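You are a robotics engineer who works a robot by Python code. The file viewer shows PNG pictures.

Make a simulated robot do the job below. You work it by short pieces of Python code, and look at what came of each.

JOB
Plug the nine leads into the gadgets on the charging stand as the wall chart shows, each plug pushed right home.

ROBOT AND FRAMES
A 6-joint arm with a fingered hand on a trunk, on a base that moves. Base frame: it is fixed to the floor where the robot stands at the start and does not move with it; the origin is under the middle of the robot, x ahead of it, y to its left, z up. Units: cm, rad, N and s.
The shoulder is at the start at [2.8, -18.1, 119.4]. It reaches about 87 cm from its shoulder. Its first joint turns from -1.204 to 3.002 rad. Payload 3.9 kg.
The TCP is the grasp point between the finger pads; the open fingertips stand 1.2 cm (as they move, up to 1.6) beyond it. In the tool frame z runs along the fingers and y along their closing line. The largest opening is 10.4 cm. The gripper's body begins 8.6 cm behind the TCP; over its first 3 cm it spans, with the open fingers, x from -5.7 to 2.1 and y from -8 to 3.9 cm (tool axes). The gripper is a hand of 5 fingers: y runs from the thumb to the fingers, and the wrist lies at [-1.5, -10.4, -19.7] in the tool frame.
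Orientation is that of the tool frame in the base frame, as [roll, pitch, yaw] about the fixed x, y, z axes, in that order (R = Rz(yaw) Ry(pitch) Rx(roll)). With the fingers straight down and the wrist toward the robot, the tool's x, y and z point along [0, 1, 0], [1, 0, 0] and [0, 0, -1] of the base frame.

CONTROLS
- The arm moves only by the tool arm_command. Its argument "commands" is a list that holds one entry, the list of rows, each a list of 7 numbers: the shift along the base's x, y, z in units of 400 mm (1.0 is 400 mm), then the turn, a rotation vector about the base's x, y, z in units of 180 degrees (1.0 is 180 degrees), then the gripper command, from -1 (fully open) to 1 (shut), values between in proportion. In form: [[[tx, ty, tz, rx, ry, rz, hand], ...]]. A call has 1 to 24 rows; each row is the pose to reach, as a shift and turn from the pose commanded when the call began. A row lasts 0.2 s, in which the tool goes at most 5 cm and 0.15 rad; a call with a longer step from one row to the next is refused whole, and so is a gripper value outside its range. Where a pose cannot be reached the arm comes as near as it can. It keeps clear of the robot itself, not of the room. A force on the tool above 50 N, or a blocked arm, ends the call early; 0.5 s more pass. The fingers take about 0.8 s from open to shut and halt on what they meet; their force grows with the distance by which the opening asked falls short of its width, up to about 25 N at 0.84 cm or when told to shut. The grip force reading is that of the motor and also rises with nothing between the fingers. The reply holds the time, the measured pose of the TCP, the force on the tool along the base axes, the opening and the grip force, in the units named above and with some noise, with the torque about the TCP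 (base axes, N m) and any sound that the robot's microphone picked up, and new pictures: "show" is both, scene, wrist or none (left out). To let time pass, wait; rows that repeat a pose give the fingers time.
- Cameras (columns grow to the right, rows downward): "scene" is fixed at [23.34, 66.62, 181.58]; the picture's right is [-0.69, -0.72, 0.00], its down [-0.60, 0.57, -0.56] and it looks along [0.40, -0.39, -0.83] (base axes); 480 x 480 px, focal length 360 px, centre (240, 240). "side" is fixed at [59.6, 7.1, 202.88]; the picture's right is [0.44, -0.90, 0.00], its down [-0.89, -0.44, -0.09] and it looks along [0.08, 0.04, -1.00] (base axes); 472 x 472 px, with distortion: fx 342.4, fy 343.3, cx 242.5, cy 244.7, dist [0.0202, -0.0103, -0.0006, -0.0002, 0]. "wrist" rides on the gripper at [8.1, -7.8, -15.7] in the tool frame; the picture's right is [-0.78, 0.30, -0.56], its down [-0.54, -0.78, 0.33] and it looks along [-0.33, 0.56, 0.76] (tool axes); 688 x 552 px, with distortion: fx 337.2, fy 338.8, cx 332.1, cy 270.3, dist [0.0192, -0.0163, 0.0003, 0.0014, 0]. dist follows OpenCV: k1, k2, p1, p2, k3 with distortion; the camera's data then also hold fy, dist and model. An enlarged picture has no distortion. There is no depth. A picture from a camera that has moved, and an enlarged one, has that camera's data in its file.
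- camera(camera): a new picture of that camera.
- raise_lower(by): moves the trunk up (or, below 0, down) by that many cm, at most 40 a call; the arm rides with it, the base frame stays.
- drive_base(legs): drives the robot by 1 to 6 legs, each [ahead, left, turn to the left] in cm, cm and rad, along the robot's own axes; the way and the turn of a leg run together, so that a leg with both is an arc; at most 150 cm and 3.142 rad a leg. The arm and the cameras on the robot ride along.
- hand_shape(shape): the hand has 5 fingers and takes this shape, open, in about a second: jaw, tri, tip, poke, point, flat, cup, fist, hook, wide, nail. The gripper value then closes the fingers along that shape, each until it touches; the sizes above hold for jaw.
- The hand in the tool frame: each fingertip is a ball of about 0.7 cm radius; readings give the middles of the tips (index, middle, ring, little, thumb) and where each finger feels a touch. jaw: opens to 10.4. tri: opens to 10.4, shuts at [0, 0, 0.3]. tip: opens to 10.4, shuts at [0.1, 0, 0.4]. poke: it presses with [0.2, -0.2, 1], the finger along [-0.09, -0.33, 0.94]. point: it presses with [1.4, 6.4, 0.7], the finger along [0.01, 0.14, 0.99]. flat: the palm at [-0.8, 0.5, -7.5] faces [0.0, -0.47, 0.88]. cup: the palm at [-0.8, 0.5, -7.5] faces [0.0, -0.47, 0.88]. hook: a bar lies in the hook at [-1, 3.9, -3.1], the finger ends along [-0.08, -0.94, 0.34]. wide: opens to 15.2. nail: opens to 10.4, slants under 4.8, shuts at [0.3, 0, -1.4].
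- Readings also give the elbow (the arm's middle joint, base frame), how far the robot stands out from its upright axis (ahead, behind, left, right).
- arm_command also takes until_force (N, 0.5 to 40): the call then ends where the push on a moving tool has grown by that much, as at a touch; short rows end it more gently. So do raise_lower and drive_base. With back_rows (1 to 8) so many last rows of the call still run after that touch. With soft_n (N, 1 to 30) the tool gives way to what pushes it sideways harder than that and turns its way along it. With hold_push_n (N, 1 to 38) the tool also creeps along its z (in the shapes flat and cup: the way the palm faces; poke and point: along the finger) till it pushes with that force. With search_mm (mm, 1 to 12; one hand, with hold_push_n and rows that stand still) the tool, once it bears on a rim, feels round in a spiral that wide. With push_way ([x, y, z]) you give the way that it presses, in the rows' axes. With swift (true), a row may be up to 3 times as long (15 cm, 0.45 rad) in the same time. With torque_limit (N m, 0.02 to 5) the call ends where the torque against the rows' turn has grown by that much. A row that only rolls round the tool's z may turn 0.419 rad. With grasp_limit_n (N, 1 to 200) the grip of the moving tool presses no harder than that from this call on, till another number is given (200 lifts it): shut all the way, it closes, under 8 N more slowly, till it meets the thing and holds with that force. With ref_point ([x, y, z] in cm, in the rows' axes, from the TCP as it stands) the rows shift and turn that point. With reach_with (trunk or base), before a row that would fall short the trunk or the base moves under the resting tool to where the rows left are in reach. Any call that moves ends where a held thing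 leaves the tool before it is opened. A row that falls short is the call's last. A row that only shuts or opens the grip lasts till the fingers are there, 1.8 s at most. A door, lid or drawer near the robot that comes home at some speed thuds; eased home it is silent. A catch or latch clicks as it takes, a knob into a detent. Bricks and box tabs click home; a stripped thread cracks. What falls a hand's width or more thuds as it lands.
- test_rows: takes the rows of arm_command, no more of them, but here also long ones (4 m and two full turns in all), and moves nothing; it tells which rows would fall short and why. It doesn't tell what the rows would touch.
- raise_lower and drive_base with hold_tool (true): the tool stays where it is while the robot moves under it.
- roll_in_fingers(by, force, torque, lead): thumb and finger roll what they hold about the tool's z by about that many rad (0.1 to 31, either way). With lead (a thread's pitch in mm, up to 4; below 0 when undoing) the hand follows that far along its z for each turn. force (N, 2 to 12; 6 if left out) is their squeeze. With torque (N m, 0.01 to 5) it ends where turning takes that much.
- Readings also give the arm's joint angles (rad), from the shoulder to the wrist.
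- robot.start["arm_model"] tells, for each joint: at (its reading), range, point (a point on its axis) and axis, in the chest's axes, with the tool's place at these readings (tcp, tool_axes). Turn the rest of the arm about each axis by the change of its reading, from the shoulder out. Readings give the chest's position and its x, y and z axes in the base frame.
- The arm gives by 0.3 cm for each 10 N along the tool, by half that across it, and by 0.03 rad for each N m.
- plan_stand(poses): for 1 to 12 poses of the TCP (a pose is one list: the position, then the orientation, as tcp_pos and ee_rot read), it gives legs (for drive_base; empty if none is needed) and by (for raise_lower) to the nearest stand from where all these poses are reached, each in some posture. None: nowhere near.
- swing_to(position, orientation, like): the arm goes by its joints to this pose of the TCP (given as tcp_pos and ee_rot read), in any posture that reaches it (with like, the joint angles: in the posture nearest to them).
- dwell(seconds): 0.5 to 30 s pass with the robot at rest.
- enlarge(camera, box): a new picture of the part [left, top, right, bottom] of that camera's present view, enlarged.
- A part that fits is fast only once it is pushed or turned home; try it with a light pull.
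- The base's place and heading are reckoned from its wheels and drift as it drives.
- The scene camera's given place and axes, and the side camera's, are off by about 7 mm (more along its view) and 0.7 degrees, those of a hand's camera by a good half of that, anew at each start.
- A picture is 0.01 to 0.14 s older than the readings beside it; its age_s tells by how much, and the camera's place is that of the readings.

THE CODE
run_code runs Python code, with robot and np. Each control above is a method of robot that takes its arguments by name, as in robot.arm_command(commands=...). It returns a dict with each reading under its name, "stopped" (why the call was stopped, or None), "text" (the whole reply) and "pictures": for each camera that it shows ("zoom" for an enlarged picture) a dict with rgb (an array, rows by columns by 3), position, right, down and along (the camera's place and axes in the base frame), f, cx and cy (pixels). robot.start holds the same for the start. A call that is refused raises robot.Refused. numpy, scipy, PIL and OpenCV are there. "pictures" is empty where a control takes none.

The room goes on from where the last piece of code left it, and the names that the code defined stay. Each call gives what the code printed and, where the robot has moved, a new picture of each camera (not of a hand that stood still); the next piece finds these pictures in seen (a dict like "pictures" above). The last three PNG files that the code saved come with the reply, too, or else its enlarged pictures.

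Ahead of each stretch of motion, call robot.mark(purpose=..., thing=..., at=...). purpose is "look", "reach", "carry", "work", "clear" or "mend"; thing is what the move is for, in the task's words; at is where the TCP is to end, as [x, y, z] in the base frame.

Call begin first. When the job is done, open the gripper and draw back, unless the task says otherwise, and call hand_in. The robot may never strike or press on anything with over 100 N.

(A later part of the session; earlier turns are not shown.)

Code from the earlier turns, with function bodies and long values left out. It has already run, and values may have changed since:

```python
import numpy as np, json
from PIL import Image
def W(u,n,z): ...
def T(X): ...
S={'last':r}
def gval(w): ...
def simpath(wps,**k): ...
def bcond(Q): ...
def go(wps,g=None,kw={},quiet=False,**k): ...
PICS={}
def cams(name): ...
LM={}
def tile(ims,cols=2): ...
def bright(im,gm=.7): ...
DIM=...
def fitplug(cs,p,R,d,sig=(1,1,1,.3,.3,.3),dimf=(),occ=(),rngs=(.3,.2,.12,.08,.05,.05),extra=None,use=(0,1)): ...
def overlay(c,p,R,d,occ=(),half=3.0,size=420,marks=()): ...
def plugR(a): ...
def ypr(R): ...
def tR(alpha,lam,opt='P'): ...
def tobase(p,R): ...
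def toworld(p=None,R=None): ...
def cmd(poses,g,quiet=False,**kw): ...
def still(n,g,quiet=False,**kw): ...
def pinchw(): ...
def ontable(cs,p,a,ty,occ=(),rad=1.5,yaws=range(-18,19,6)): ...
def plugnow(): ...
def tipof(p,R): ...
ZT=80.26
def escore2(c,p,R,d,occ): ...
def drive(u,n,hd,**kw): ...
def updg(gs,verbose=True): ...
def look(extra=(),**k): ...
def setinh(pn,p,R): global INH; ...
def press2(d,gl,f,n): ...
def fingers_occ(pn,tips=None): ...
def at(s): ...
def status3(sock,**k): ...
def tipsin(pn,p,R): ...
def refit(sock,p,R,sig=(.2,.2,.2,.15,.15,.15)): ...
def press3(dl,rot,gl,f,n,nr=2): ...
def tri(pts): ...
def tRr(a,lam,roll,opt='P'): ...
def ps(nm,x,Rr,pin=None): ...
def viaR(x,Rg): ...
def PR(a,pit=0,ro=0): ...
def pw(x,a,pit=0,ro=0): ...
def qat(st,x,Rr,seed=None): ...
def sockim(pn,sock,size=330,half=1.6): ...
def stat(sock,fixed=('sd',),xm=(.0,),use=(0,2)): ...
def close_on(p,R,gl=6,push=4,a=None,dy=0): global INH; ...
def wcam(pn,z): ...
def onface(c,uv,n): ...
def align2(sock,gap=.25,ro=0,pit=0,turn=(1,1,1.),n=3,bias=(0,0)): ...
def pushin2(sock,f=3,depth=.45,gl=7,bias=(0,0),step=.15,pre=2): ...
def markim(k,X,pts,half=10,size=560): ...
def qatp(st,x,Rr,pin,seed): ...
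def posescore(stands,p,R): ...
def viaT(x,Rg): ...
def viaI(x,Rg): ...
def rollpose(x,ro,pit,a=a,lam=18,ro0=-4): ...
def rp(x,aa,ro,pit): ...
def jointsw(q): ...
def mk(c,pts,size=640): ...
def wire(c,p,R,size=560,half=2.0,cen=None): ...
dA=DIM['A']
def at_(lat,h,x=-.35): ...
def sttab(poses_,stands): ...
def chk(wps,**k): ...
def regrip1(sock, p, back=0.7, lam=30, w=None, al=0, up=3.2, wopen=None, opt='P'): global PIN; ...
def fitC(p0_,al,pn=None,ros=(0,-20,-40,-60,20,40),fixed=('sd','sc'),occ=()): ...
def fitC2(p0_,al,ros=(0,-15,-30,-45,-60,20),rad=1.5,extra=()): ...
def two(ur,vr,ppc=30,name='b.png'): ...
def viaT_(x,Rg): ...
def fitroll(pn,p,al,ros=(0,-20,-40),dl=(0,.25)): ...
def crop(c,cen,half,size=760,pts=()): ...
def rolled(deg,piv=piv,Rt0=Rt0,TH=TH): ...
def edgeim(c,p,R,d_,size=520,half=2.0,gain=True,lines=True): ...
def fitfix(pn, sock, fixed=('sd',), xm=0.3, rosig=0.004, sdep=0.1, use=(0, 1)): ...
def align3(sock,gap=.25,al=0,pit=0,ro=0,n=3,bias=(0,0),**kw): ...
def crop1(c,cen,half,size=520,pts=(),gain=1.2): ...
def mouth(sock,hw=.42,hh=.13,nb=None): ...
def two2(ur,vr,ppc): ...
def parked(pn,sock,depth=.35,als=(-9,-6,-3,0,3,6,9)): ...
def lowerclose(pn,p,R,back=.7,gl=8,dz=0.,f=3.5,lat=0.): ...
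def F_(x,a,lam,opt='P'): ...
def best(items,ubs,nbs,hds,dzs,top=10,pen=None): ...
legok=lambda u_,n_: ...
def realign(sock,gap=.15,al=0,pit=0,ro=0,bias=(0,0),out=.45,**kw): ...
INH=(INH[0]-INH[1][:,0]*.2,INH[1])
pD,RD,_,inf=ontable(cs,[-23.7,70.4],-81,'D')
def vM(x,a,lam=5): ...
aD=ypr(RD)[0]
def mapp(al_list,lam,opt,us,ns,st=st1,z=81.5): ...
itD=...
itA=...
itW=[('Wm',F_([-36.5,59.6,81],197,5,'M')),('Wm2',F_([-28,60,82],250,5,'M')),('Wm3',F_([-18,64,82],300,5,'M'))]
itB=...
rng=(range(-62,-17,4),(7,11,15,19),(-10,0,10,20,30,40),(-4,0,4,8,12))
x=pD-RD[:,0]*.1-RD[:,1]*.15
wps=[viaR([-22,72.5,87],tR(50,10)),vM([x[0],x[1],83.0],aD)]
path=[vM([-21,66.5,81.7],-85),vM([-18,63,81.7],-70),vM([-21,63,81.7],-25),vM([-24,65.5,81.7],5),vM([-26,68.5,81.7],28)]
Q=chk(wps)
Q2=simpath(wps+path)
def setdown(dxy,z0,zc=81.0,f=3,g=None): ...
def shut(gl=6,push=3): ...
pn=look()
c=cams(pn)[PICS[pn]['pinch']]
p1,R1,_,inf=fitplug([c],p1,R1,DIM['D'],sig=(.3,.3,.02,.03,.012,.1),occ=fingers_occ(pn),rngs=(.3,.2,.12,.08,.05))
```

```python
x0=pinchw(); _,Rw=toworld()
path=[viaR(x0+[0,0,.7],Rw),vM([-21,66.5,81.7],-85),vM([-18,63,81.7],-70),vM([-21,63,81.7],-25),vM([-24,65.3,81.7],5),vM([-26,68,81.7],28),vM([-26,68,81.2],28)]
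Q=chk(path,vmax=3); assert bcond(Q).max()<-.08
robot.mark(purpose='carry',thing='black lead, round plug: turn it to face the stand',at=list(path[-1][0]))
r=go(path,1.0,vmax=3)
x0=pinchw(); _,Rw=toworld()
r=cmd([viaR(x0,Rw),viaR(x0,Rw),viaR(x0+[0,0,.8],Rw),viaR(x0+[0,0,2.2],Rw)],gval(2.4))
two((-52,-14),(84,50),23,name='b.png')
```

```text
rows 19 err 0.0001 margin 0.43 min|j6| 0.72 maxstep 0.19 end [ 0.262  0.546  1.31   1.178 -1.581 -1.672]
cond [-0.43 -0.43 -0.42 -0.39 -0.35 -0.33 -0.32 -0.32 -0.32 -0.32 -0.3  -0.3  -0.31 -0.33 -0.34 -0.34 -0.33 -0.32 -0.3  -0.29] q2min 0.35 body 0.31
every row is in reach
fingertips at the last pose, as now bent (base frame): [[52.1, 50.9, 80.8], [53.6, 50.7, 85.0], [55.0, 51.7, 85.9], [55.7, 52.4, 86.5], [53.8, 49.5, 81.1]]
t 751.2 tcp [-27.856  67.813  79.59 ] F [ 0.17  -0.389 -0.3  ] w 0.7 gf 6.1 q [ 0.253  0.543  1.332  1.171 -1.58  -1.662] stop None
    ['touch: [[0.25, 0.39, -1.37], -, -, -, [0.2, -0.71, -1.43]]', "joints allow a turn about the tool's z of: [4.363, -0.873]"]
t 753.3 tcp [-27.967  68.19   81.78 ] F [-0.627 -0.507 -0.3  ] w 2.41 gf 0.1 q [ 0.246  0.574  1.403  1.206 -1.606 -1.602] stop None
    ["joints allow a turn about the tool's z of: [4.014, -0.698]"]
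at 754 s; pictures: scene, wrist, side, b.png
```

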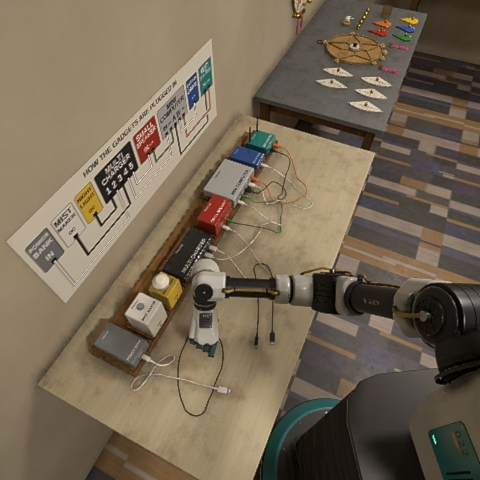

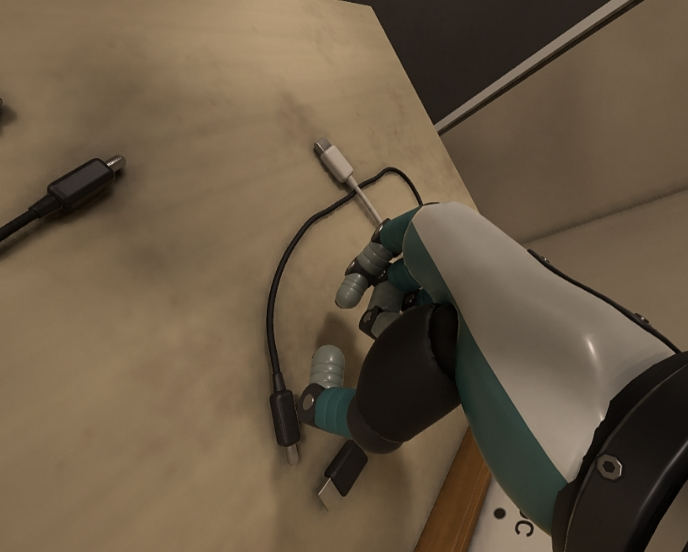

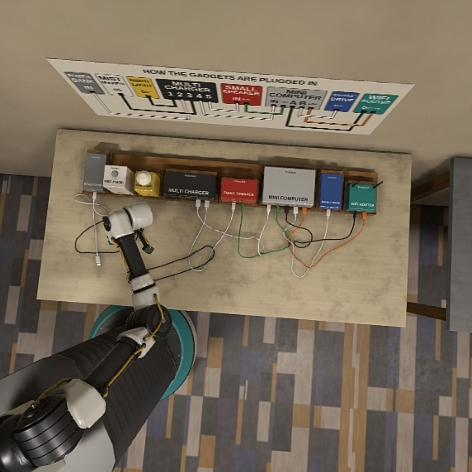

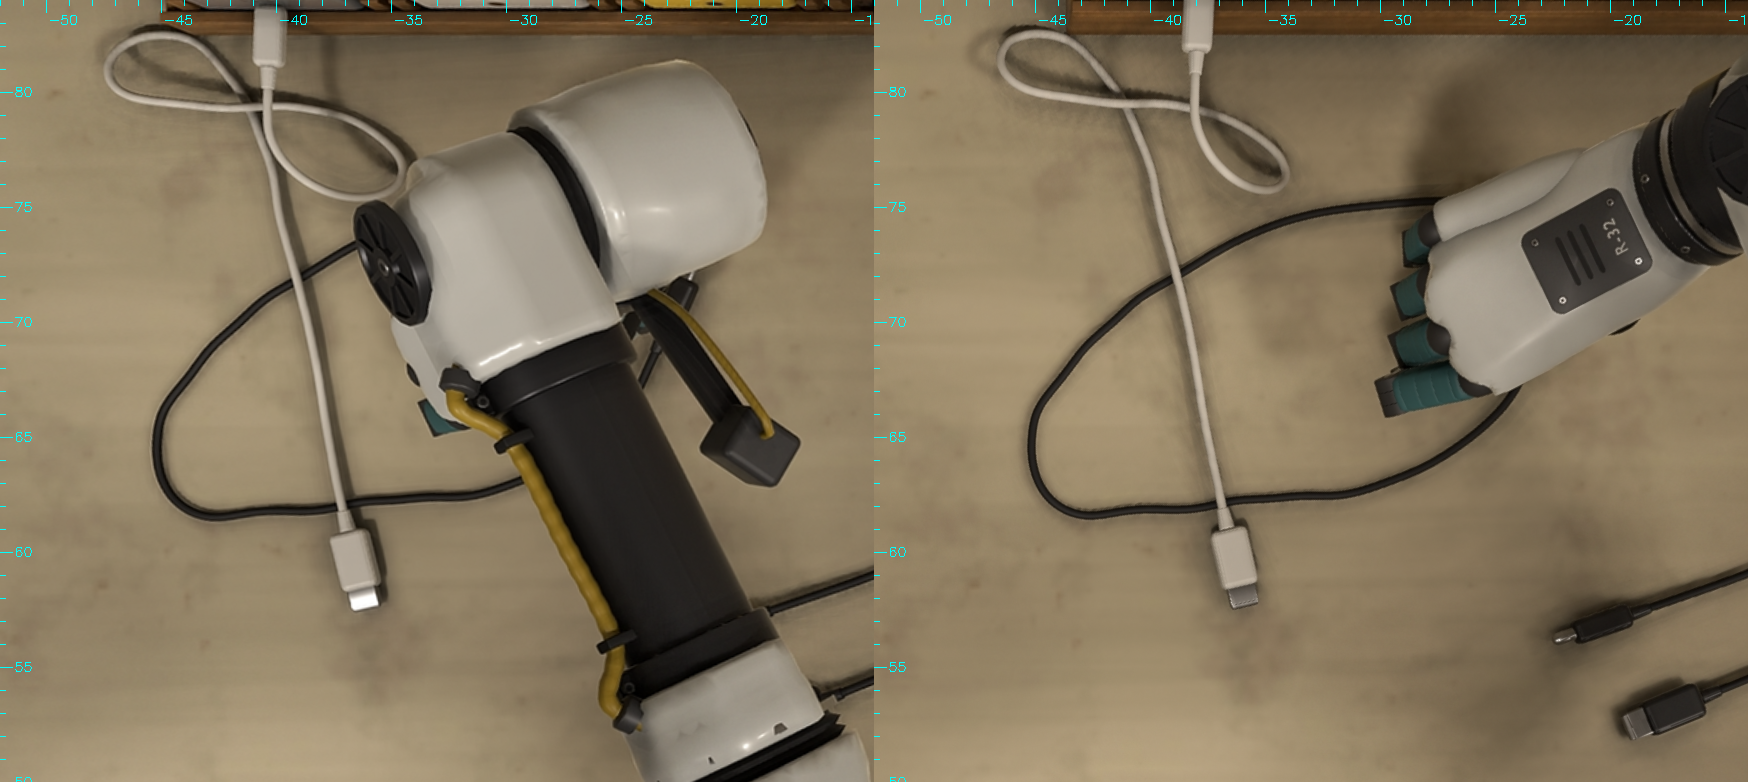

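```python
pn=look(extra=[np.array([-22.5,70.5,80.8]),np.array([-23.5,75,80.7])]); cs=cams(pn)
pD,RD,_,inf=ontable([cs[-2]],[-22.8,70.3],-28,'D',occ=fingers_occ(pn)); print(pD,ypr(RD),inf['inl'])
pA,RA,_,inf=ontable([cs[-1]],[-23.8,75],-92,'A',occ=fingers_occ(pn)); print(pA,ypr(RA),inf['inl'])
Image.fromarray(tile([bright(overlay(cs[-2],pD,RD,DIM['D'],size=450,half=3)),bright(overlay(cs[-1],pA,RA,dA,size=450,half=3))],2)).save('a.png')
aD=ypr(RD)[0]; x=pD-RD[:,0]*.6
for a,lam in ((aD,15),(aD+5,15),(aD,22),(aD+5,22)):
    wps=[viaR([-25,68,84.5],tR(150,0)),viaR([-24.5,68,85],tR(85,5)),viaR([-24,68.5,84.5],tR(25,12)),viaR([x[0],x[1],82.9],tR(a,lam))]
    Q=simpath(wps+[viaR([x[0],x[1],80.9],tR(a,lam))]); print(a,lam,np.round(bcond(Q).max(),2),Q[-1])
```

```text
w259 n 2 jit [ 0.022  0.007  0.031  0.    -0.    -0.   ] tool [-26.482  68.501  81.763]
[-22.432  70.612  80.818] [-23.5   0.6  -2. ] [0.69]
[-24.036  75.225  80.687] [-88.4  -0.4  -3.7] [0.79]
rows 32 err 0.0001 margin 0.15 min|j6| 0.95 maxstep 0.17 end [ 0.373  0.095  1.056 -0.491 -1.801  2.53 ]
-23.5 15 -0.3 [ 0.373  0.095  0.     1.056 -0.491 -1.801  2.53 ]
rows 32 err 0.0000 margin 0.19 min|j6| 0.95 maxstep 0.17 end [ 0.336  0.092  1.107 -0.52  -1.766  2.454]
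-18.5 15 -0.3 [ 0.336  0.092  0.     1.107 -0.52  -1.766  2.454]
rows 32 err 0.0001 margin 0.21 min|j6| 0.95 maxstep 0.17 end [ 0.33   0.069  1.08  -0.591 -1.739  2.611]
-23.5 22 -0.3 [ 0.33   0.069  0.     1.08  -0.591 -1.739  2.611]
rows 32 err 0.0000 margin 0.26 min|j6| 0.95 maxstep 0.17 end [ 0.29   0.068  1.134 -0.616 -1.698  2.538]
-18.5 22 -0.3 [ 0.29   0.068  0.     1.134 -0.616 -1.698  2.538]
at 754 s; pictures: a.png
```

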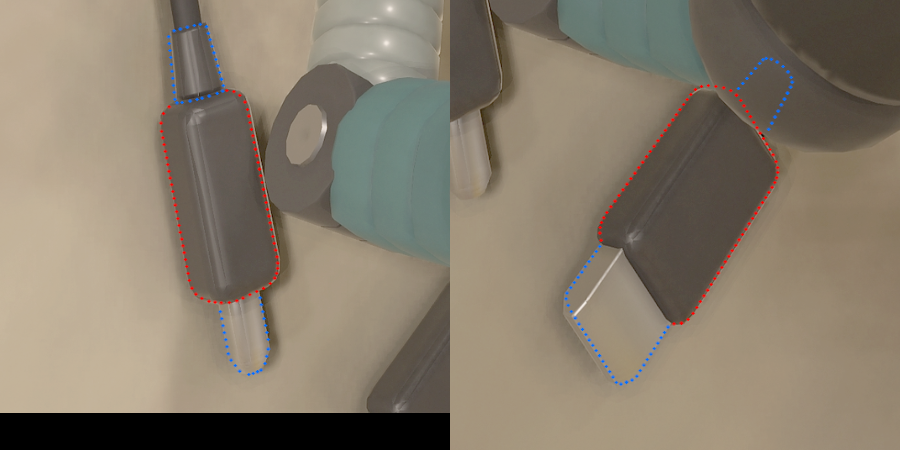

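```python
Rg=tR(-22,20); x=pD-RD[:,0]*.55
wps=[viaR([-25,68,84.5],tR(150,0)),viaR([-24.3,68.3,85],tR(90,6))]; wps2=[viaR([-23.6,69,84.6],tR(30,13)),viaR([x[0],x[1],82.9],Rg)]
robot.mark(purpose='reach',thing='black lead, round plug (for the mist maker)',at=list(W(x[0],x[1],79.4)))
Q=chk(wps); assert bcond(Q).max()<-.08; r=go(wps,gval(1.9))
Q=chk(wps2); assert bcond(Q).max()<-.08; r=go(wps2,gval(1.9))
pn=look(); c=cams(pn)[PICS[pn]['pinch']]
def tfit(pn,p,R,rad=.4,yaws=(-6,-3,0,3,6)):
    d=DIM[S['ty']]; c=cams(pn)[PICS[pn]['pinch']]; occ=fingers_occ(pn); p=np.r_[p[:2],ZT+d['h']/2+.01]; a=ypr(R)[0]; res_=[]
    for dx in (-rad*.6,0,rad*.6):
        for dy in (-rad*.6,0,rad*.6):
            R0_=plugR(a); p1,R1,_,inf=fitplug([c],p+R0_[:,0]*dx+R0_[:,1]*dy,R0_,d,sig=(.3,.3,.02,.03,.012,.12),occ=occ,rngs=(.2,.15,.1,.07,.05)); res_.append((escore2(c,p1,R1,d,occ),p1,R1,inf['inl']))
    e,p1,R1,inl=max(res_,key=lambda t:t[0]); print('tfit',round(e,2),p1,ypr(R1),inl,'tips',tipsin(pn,p1,R1))
    Image.fromarray(bright(overlay(c,p1,R1,d,size=560,half=3))).save('a.png'); return p1,R1
p1,R1=tfit(pn,pD,RD)
```

```text
rows 16 err 0.0001 margin 0.40 min|j6| 0.94 maxstep 0.18 end [-0.172  0.412  1.848  0.067 -1.087  0.753]
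cond [-0.3  -0.31 -0.32 -0.33 -0.34 -0.35 -0.35 -0.35 -0.35 -0.35 -0.36 -0.37 -0.37 -0.38 -0.39 -0.39 -0.4 ] q2min 0.41 body 0.35
every row is in reach
fingertips at the last pose, as now bent (base frame): [[55.8, 49.2, 84.6], [54.2, 47.1, 87.9], [54.6, 45.3, 88.4], [55.0, 44.2, 89.0], [52.2, 47.7, 84.7]]
t 757.5 tcp [-25.364  68.011  83.16 ] F [0.348 0.616 0.1  ] w 1.92 gf 0.0 q [-0.185  0.417  1.871  0.068 -1.091  0.761] stop None
    ["joints allow a turn about the tool's z of: [1.745, -2.618]"]
rows 16 err 0.0000 margin 0.21 min|j6| 1.08 maxstep 0.13 end [ 0.334  0.08   1.151 -0.574 -1.799  2.527]
cond [-0.4  -0.4  -0.41 -0.42 -0.42 -0.43 -0.43 -0.44 -0.45 -0.45 -0.46 -0.46 -0.45 -0.43 -0.41 -0.39 -0.38] q2min 0.08 body 0.14
every row is in reach
fingertips at the last pose, as now bent (base frame): [[56.3, 46.1, 82.6], [54.1, 48.2, 85.4], [52.3, 48.5, 85.6], [51.0, 48.6, 85.8], [56.1, 49.6, 82.8]]
t 760.9 tcp [-24.105  69.913  81.2  ] F [-0.352 -0.077 -0.3  ] w 1.92 gf 0.0 q [ 0.319  0.077  1.194 -0.574 -1.822  2.515] stop None
    ["joints allow a turn about the tool's z of: [0.524, -5.411]"]
w260 n 9 jit [ 0.014  0.129 -0.001  0.     0.     0.002] tool [-22.582  70.283  81.315]
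tfit 2.62 [-22.453  70.709  80.773] [-23.6   0.    1.4] [0.72] tips [-0.642 -1.703  2.114 -0.975  1.782  2.212]
at 761 s; pictures: scene, wrist, side, a.png
```

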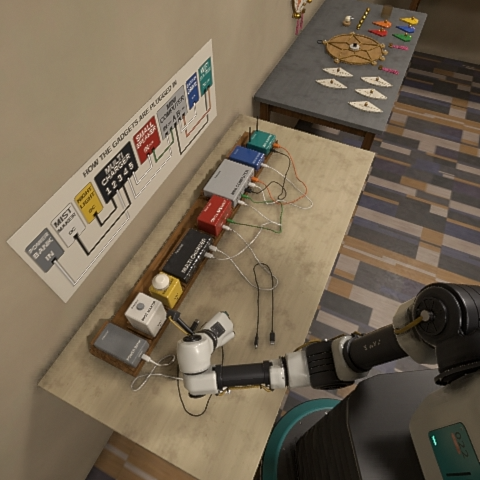

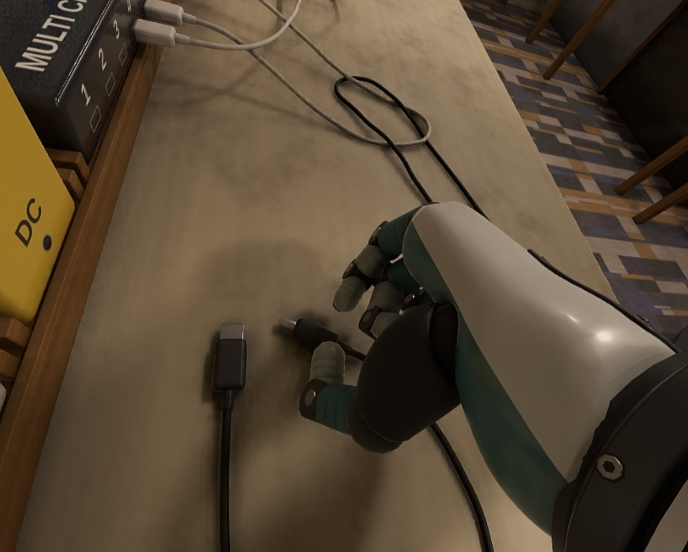

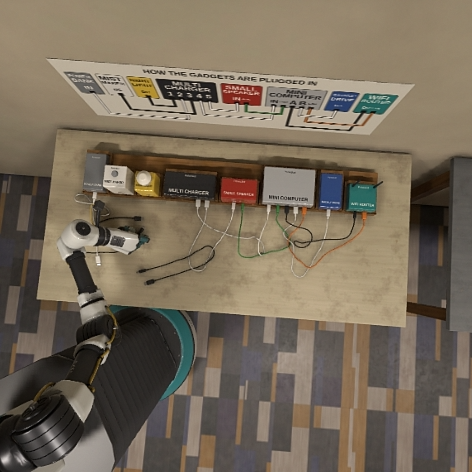

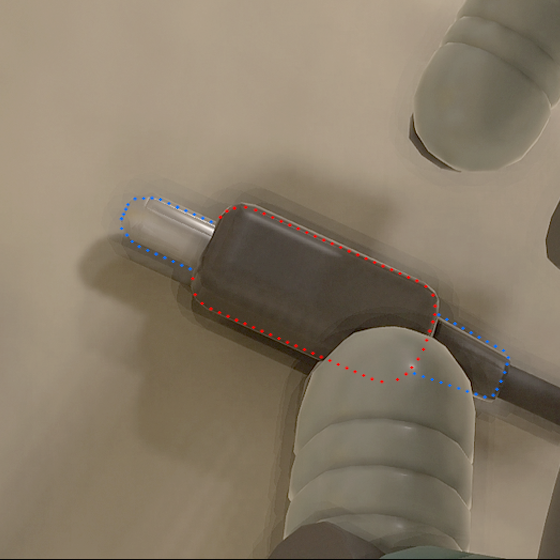

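```python
q=tipsin(pn,p1,R1).reshape(2,3).mean(0)
r=setdown(R1[:,0]*(-.8-q[0])+R1[:,1]*(-.05-q[1]),pinchw()[2],f=3); r=shut(6,3.5)
pn=look(); p1,R1=tfit(pn,p1,R1); setinh(pn,p1,R1); print(INH[0])
updg(['MIST']); X=LM['s_MIST']['X']; dD=DIM['D']; Lt=dD['L']/2+dD['ml']
p,R=plugnow(); a_=ypr(R)[0]; pe=X+[0,-.9,0.1]-PR(0,0,0)[:,0]*Lt
wps=[pw(p+[0,0,1.4],a_,0,0),pw([-25.5,73,84.2],-8,0,0),pw(pe+[.3,-2.2,.3],0,0,0),pw(pe,0,0,0)]
Q=chk(wps,vmax=2.6)
```

```text
t 763.1 tcp [-24.005  69.949  79.41 ] F [-0.264  0.425 -0.7  ] w 2.0 gf 0.0 q [ 0.326  0.075  1.119 -0.567 -1.766  2.548] stop stopped in row 9: the force on the tool changed by as much as was asked; the commanded pose now lies on the row's line, as far along as the tool got
    ["joints allow a turn about the tool's z of: [0.524, -5.411]", "stopped in row 9: the force on the tool changed by as much as was asked; the commanded pose now lies on the row's line, as far along as the tool got"]
pinch at [-22.683  70.184  81.237]
t 764.7 tcp [-23.852  70.04   79.25 ] F [ 0.123 -1.336  2.7  ] w 0.84 gf 6.1 q [ 0.328  0.077  1.112 -0.565 -1.761  2.552] stop None
    ['mean force: [-0.35, -0.23, 3.26]', 'touch: [[-0.02, 0.79, -1.04], -, -, -, [0.21, -0.67, -1.52]]', "joints allow a turn about the tool's z of: [0.524, -5.411]"]
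[[0.39, 0.99, -1.4], [-0.8, -0.37, -4.99], [-2.47, -0.63, -5.81], [-3.59, -0.81, -6.42], [0.28, -1.36, -1.58]]
w261 n 5 jit [ 0.111 -0.042 -0.006 -0.     0.     0.001] tool [-22.457  70.424  79.264]
tfit 2.99 [-22.491  70.758  80.771] [-21.4  -0.    0.4] [0.61] tips [-0.508 -1.14   0.12  -0.651  1.211  0.251]
[ 0.78  -0.165 -1.322]
MIST shift [ 0.012 -0.01 ] turn 0.00 deg 3
rows 6 err 0.0000 margin 0.22 min|j6| 1.51 maxstep 0.13 end [ 0.551  0.057  0.861 -0.667 -1.509  2.276]
cond [-0.36 -0.38 -0.4  -0.39 -0.35 -0.32 -0.29] q2min 0.04 body 0.19
every row is in reach
fingertips at the last pose, as now bent (base frame): [[62.9, 56.2, 84.2], [60.2, 56.7, 87.2], [58.3, 56.2, 87.4], [57.1, 55.9, 87.6], [61.8, 58.3, 84.4]]
at 765 s; pictures: scene, wrist, side, a.png
```

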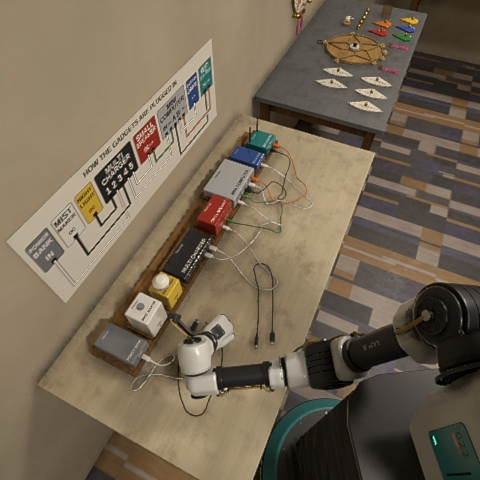

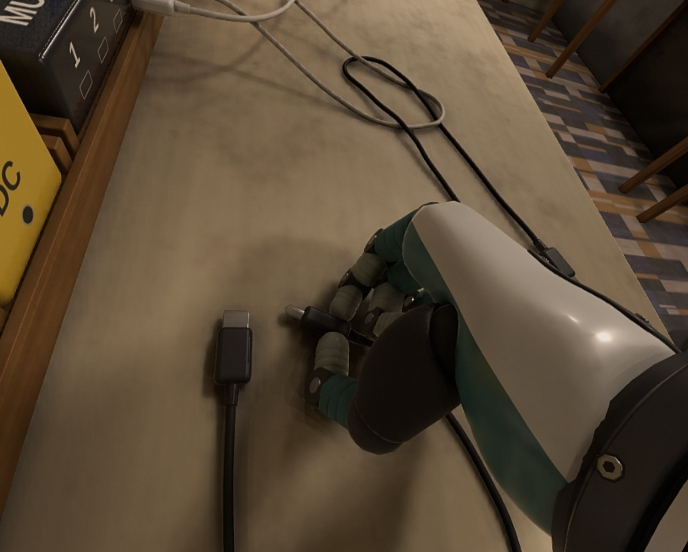

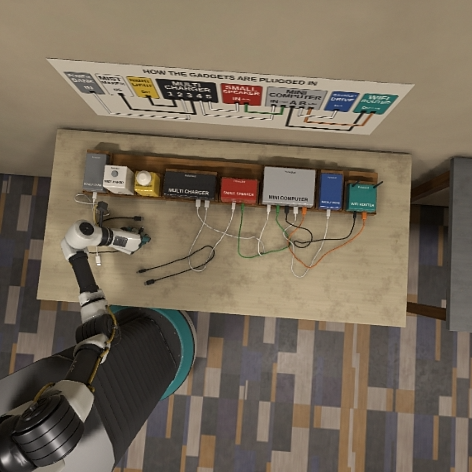

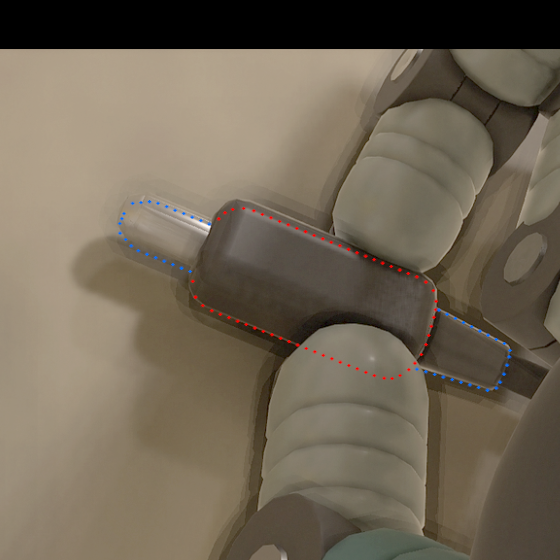

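```python
assert bcond(Q).max()<-.08
robot.mark(purpose='carry',thing='black lead, round plug to the mist maker',at=list(wps[-1][0]))
r=go(wps,1.0,vmax=2.6)
pn=mouth('MIST',hw=.27,hh=.27); p,R=fitfix(pn,'MIST',use=(0,1,2),xm=0,rosig=.08)
```

```text
t 766.5 tcp [-30.663  79.129  82.77 ] F [ 0.   0.  -0.1] w 0.6 gf 2.8 q [ 0.55   0.049  0.873 -0.674 -1.52   2.276] stop None
    ['touch: [[0.32, 0.36, -1.28], -, -, -, [0.28, -0.61, -1.5]]', "joints allow a turn about the tool's z of: [0.873, -4.887]"]
plug [-29.162  80.001  84.206] [-2.2 -0.2  8.1] [0.78, 0.75] inhand [ 0.877 -0.215 -1.284] tips [-0.589 -1.143  0.213 -0.772  1.121 -0.035] tip-socket [-0.158 -0.828 -0.052]
at 766 s; pictures: scene, wrist, side, b.png, a.png
```

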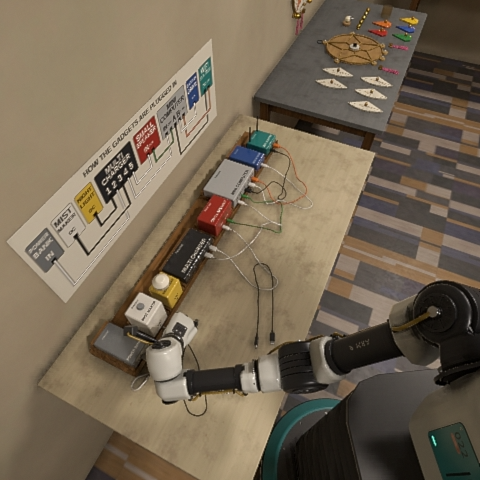

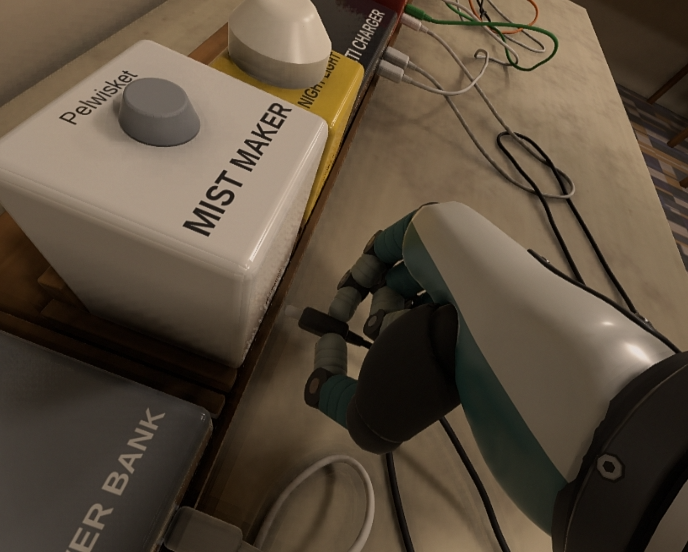

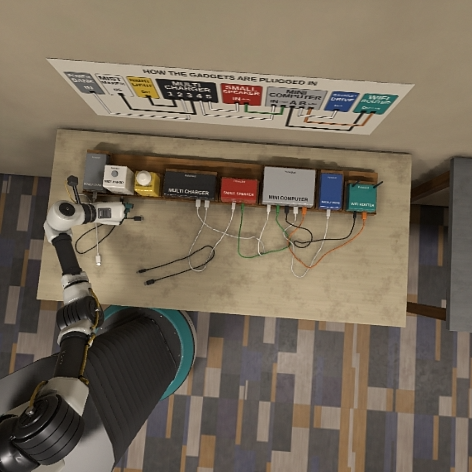

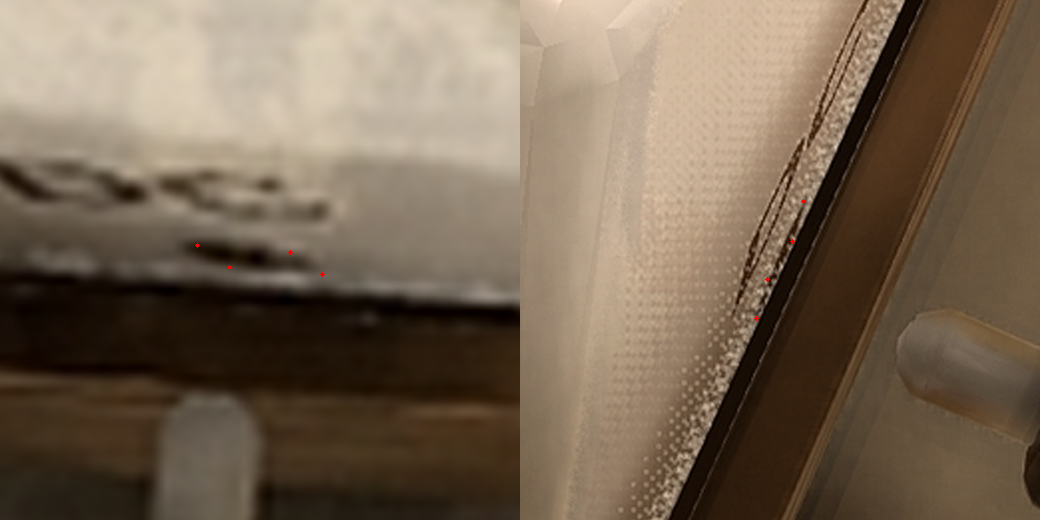

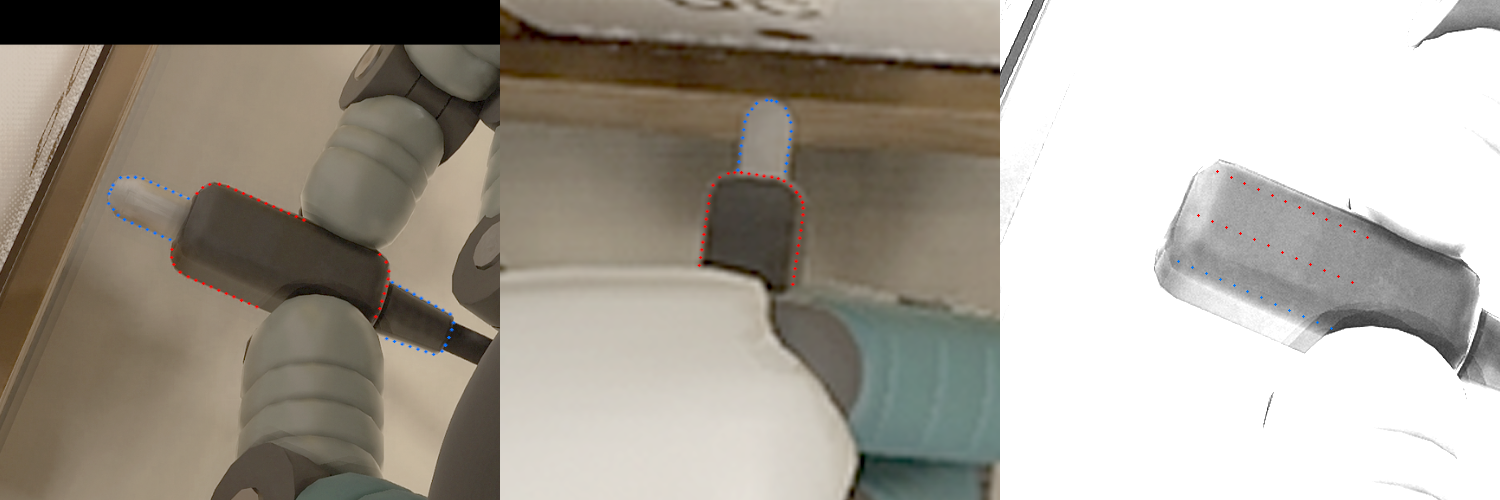

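```python
robot.mark(purpose='work',thing='black lead, round plug into the mist maker',at=list(W(-29,81.0,82.9)))
r=align3('MIST',gap=.1,al=0,pit=0,ro=ypr(R)[2],n=4,bias=(-.035,0.07))
print('tip-socket',tipof(*plugnow())-X)
pn=mouth('MIST',hw=.27,hh=.27); p,R=fitfix(pn,'MIST',use=(0,1,2),xm=0.5,rosig=.04)
```

```text
t 767.5 tcp [-30.455  79.799  82.83 ] F [-0.616  0.348  0.1  ] w 0.6 gf 2.8 q [ 0.546  0.058  0.876 -0.679 -1.489  2.248] stop None
    ['touch: [[0.28, 0.41, -1.3], -, -, -, [0.34, -0.7, -1.52]]', "joints allow a turn about the tool's z of: [0.873, -4.363]"]
tip-socket [-0.037 -0.183  0.029]
plug [-28.956  80.651  84.334] [0.1 1.  8.3] [0.77, 0.61] inhand [ 0.869 -0.203 -1.26 ] tips [-0.591 -1.124  0.253 -0.771  1.138 -0.013] tip-socket [-0.039 -0.177  0.12 ]
at 767 s; pictures: scene, wrist, side, b.png, a.png
```

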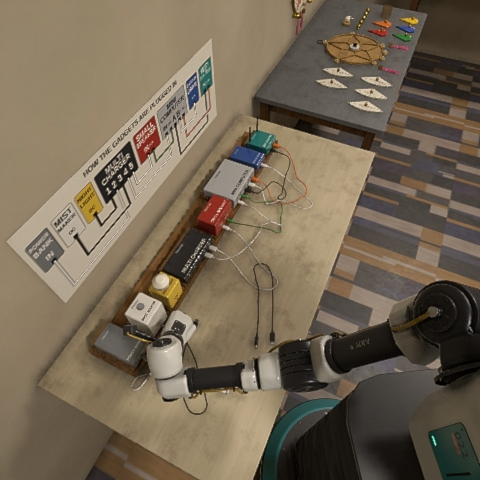

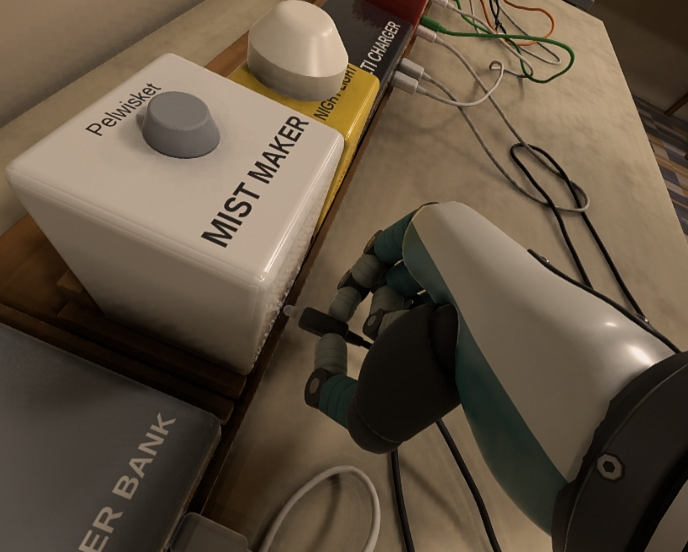

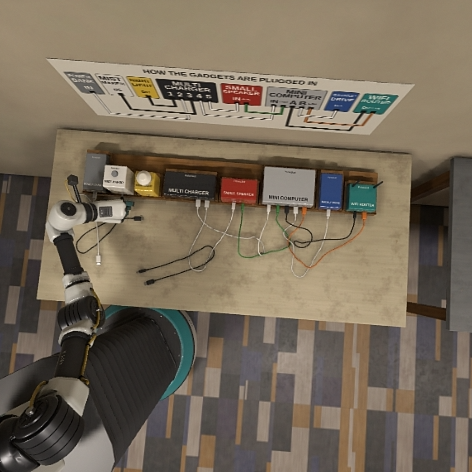

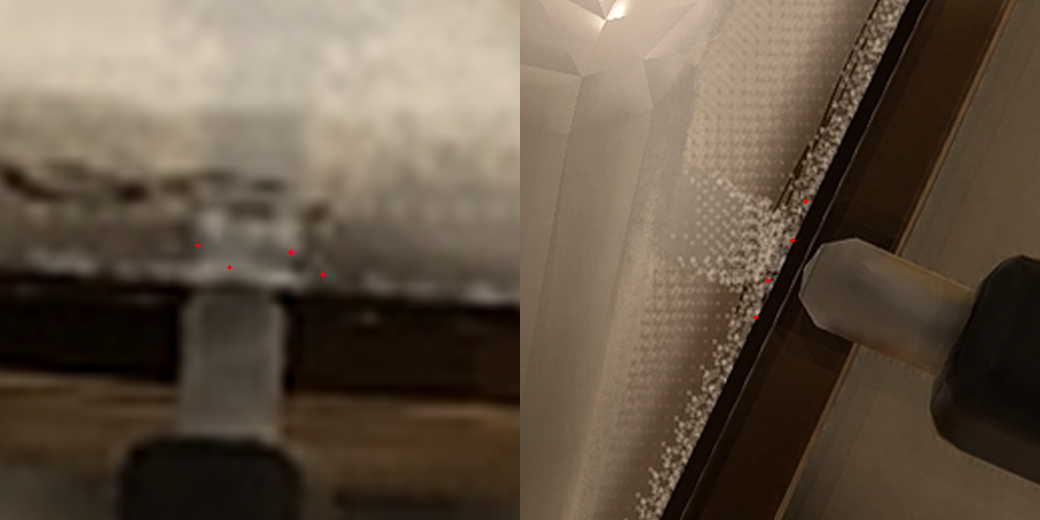

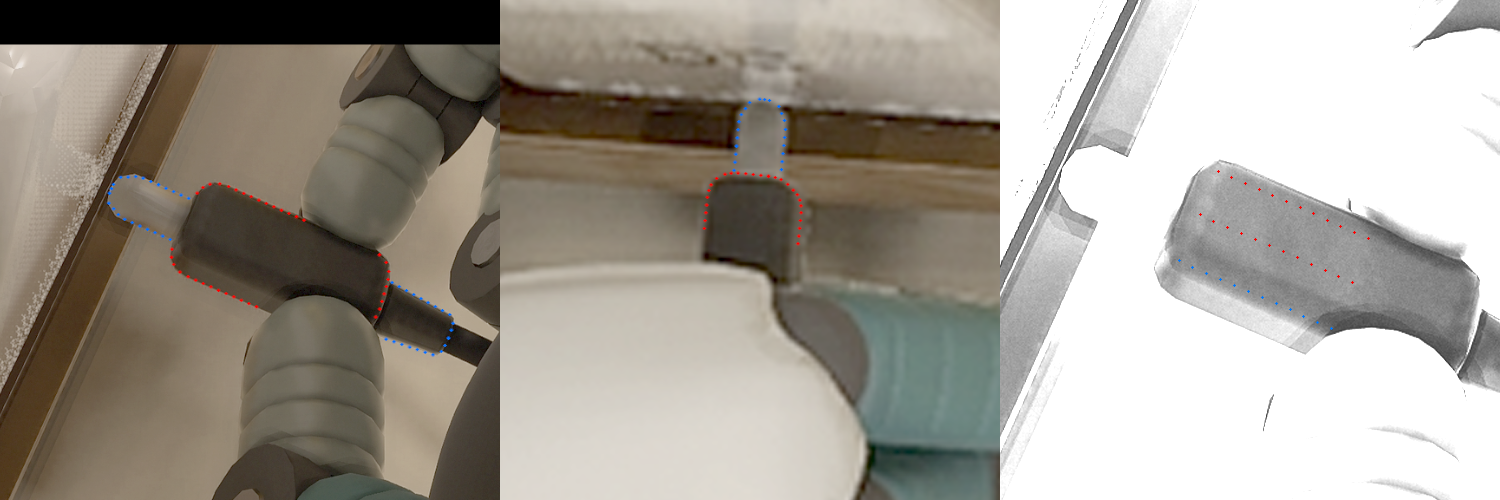

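```python
pw_,Rw=toworld(); poses=[tobase(pw_+np.array([.02,y,-.02]),Rw) for y in (.1,.2,.3,.4,.5,.6)]
r=cmd(poses,1.0,until_force=4,grasp_limit_n=8)
print('tip-socket',tipof(*plugnow())-X)
pn=mouth('MIST',hw=.27,hh=.27); p,R=fitfix(pn,'MIST',use=(0,2),xm=0.3,rosig=.04)
```

```text
t 769.2 tcp [-30.385  80.363  82.83 ] F [-0.702 -2.624  0.1  ] w 0.66 gf 7.5 q [ 0.567  0.066  0.841 -0.674 -1.473  2.253] stop None
    ['touch: [[0.21, 0.4, -1.13], -, -, -, [0.23, -0.66, -1.43]]', "joints allow a turn about the tool's z of: [0.873, -4.189]"]
tip-socket [0.045 0.378 0.131]
plug [-28.8    81.092  84.372] [ 4.  -0.1  9. ] [0.83, 0.37] inhand [ 0.793 -0.241 -1.341] tips [-0.6   -1.155  0.23  -0.599  1.135 -0.092] tip-socket [-0.035  0.259  0.118]
at 769 s; pictures: scene, wrist, side, b.png, a.png
```

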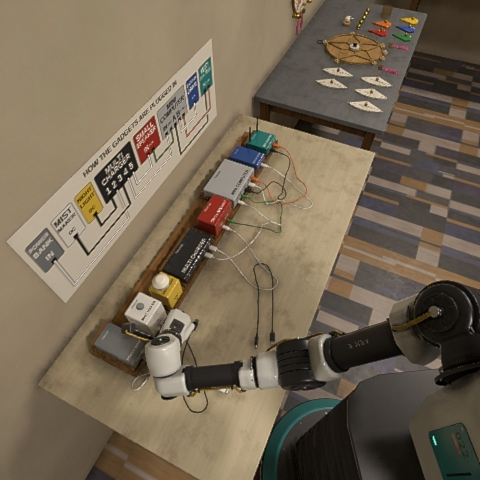

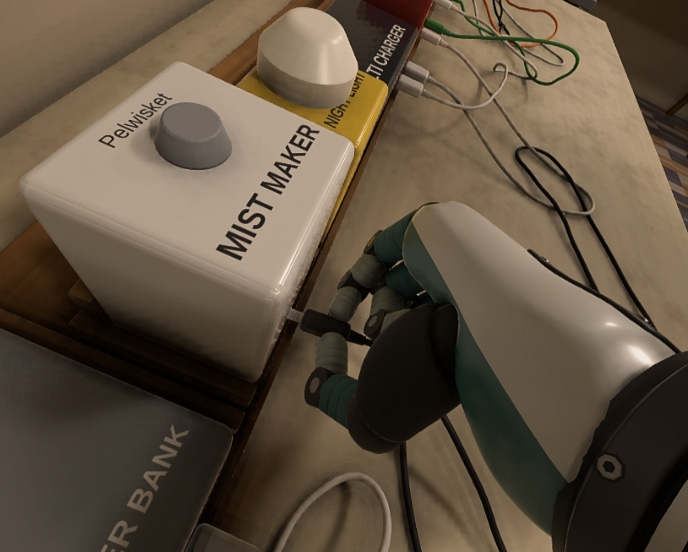

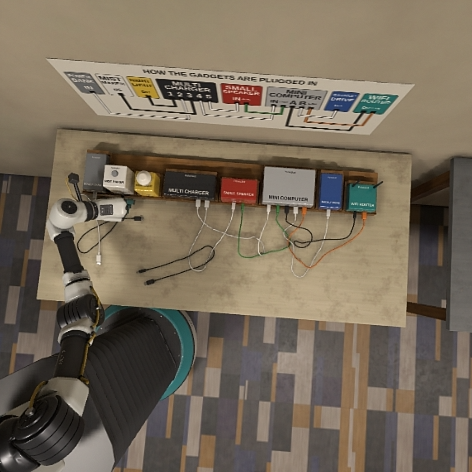

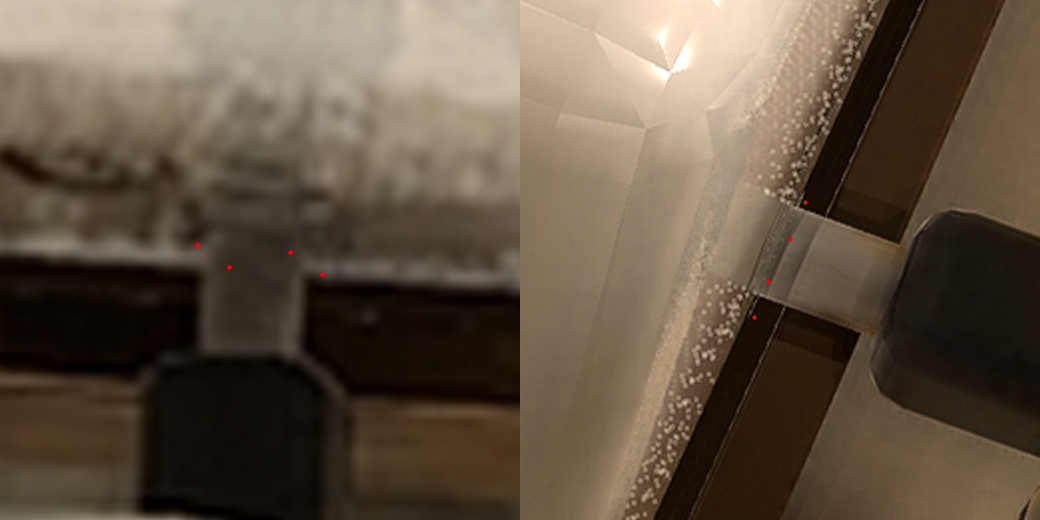

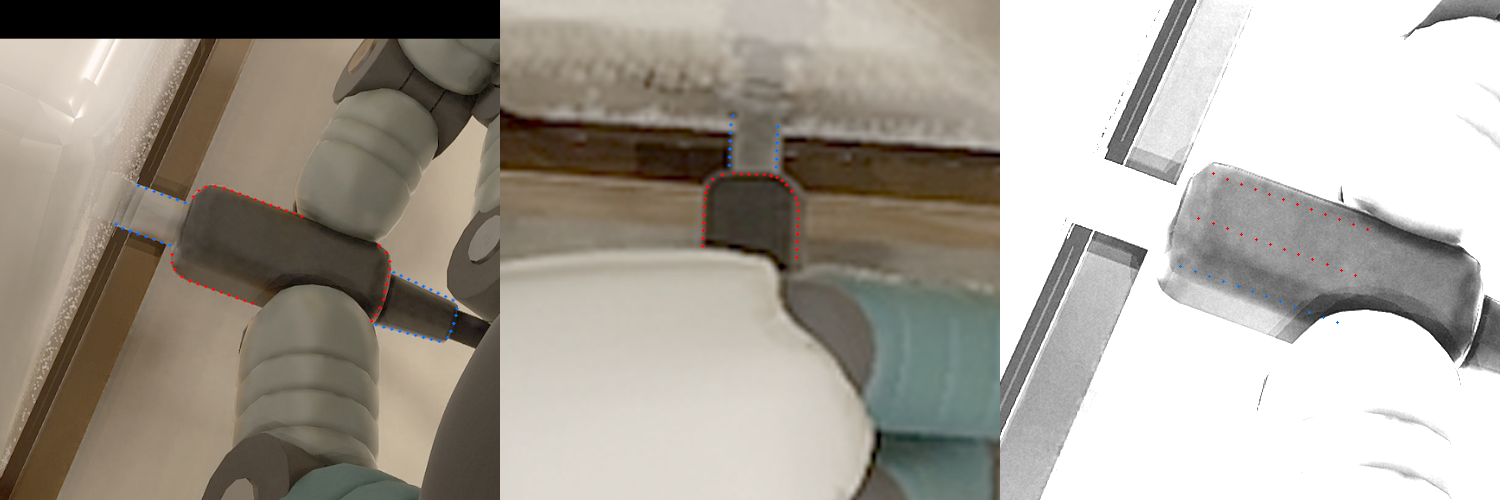

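```python
import inspect
robot.mark(purpose='work',thing='black lead barrel plug into mist DC socket',at=list(W(*(T(S['last']['tcp_pos'])+[-.1,.7,0]))))
r=press2((-.12,0),16,10,7)
updg(['MIST'])
pn=mouth('MIST',.27,.27)
p,R=parked(pn,'MIST',.6)
```

```text
t 771.0 tcp [-30.333  80.772  82.81 ] F [ 1.378 -7.194 -0.2  ] mean [ 0.763 -5.773  0.17 ] gf 16.2 tips [0.58, 0.92, -1.33] [0.2, -1.21, -1.49] [] None
MIST shift [0.006 0.089] turn 0.01 deg 3
parked 3.75 [-28.673  81.39   84.171] [7.3 2.3 3.3] [0.72] tip-socket [-0.028  0.445  0.011] tips [-0.209 -0.994  0.308 -0.399  1.165  0.201]
at 771 s; pictures: scene, wrist, side, b.png, a.png
```

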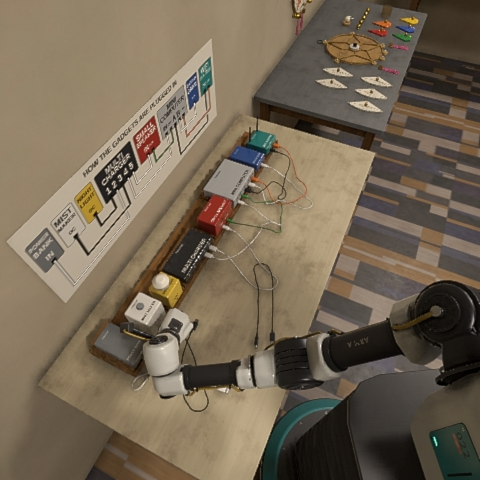

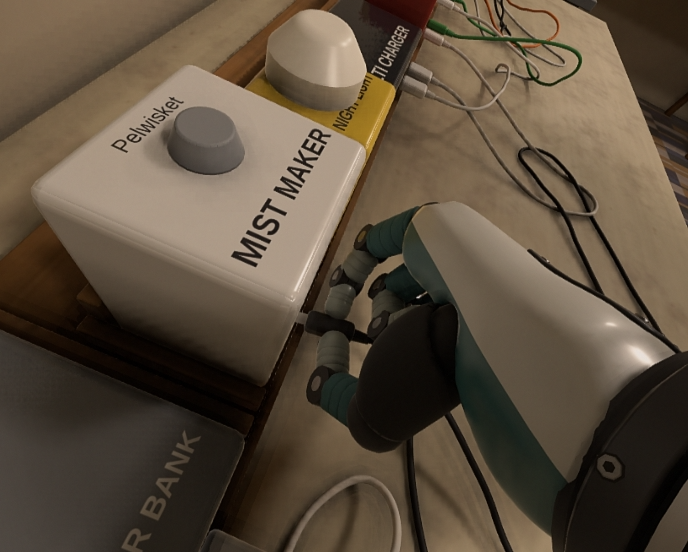

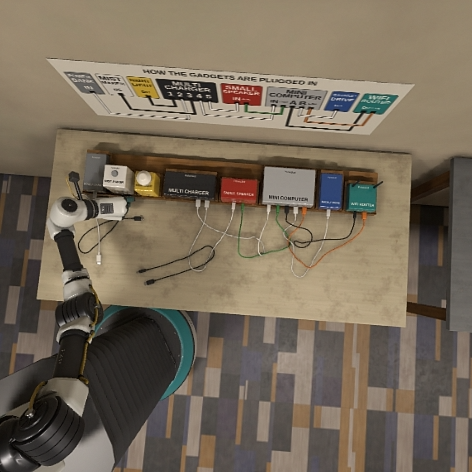

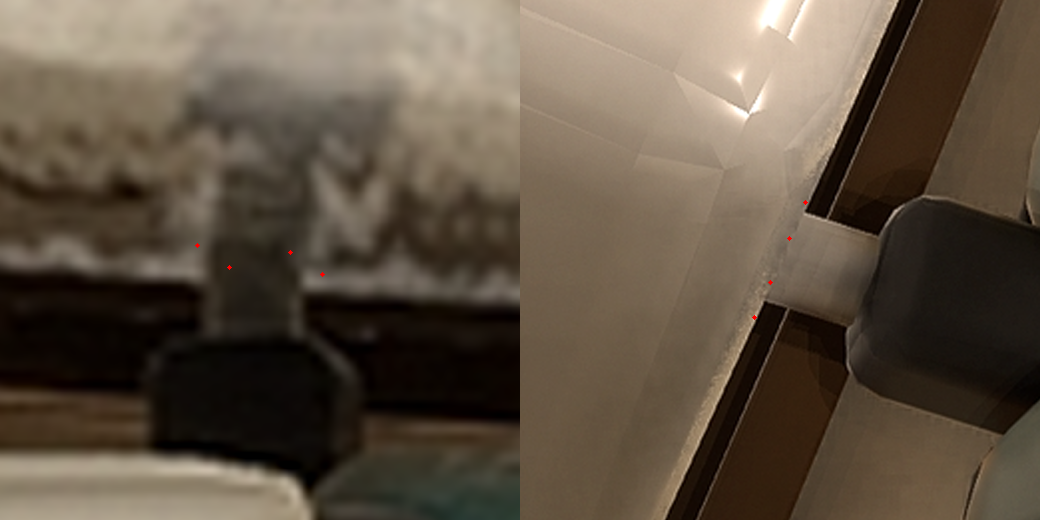

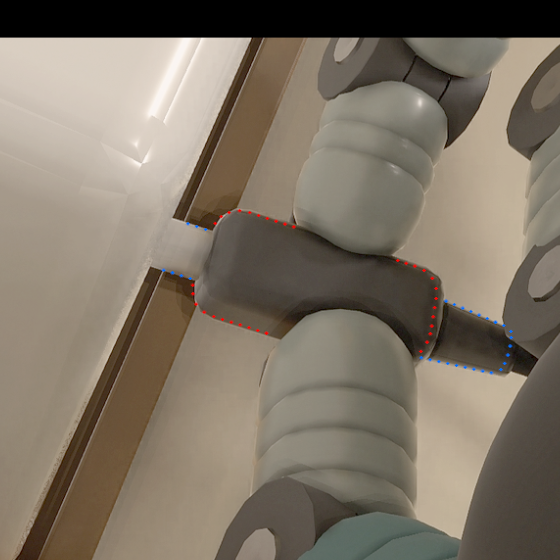

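```python
r=press2((-.24,0),18,10,7)
pn=mouth('MIST',.27,.27)
p,R=parked(pn,'MIST',.6)
```

```text
t 772.6 tcp [-30.531  80.924  82.9  ] F [ 0.826 -9.984  0.6  ] mean [ 0.958 -9.177 -0.06 ] gf 17.7 tips [0.5, 0.85, -1.4] [0.42, -1.2, -1.48] [] None
parked 3.69 [-28.899  81.457  84.241] [0.9 0.5 3.5] [0.59] tip-socket [-0.01   0.531  0.01 ] tips [-0.128 -0.934  0.308 -0.246  1.113  0.222]
at 773 s; pictures: scene, wrist, side, b.png, a.png
```

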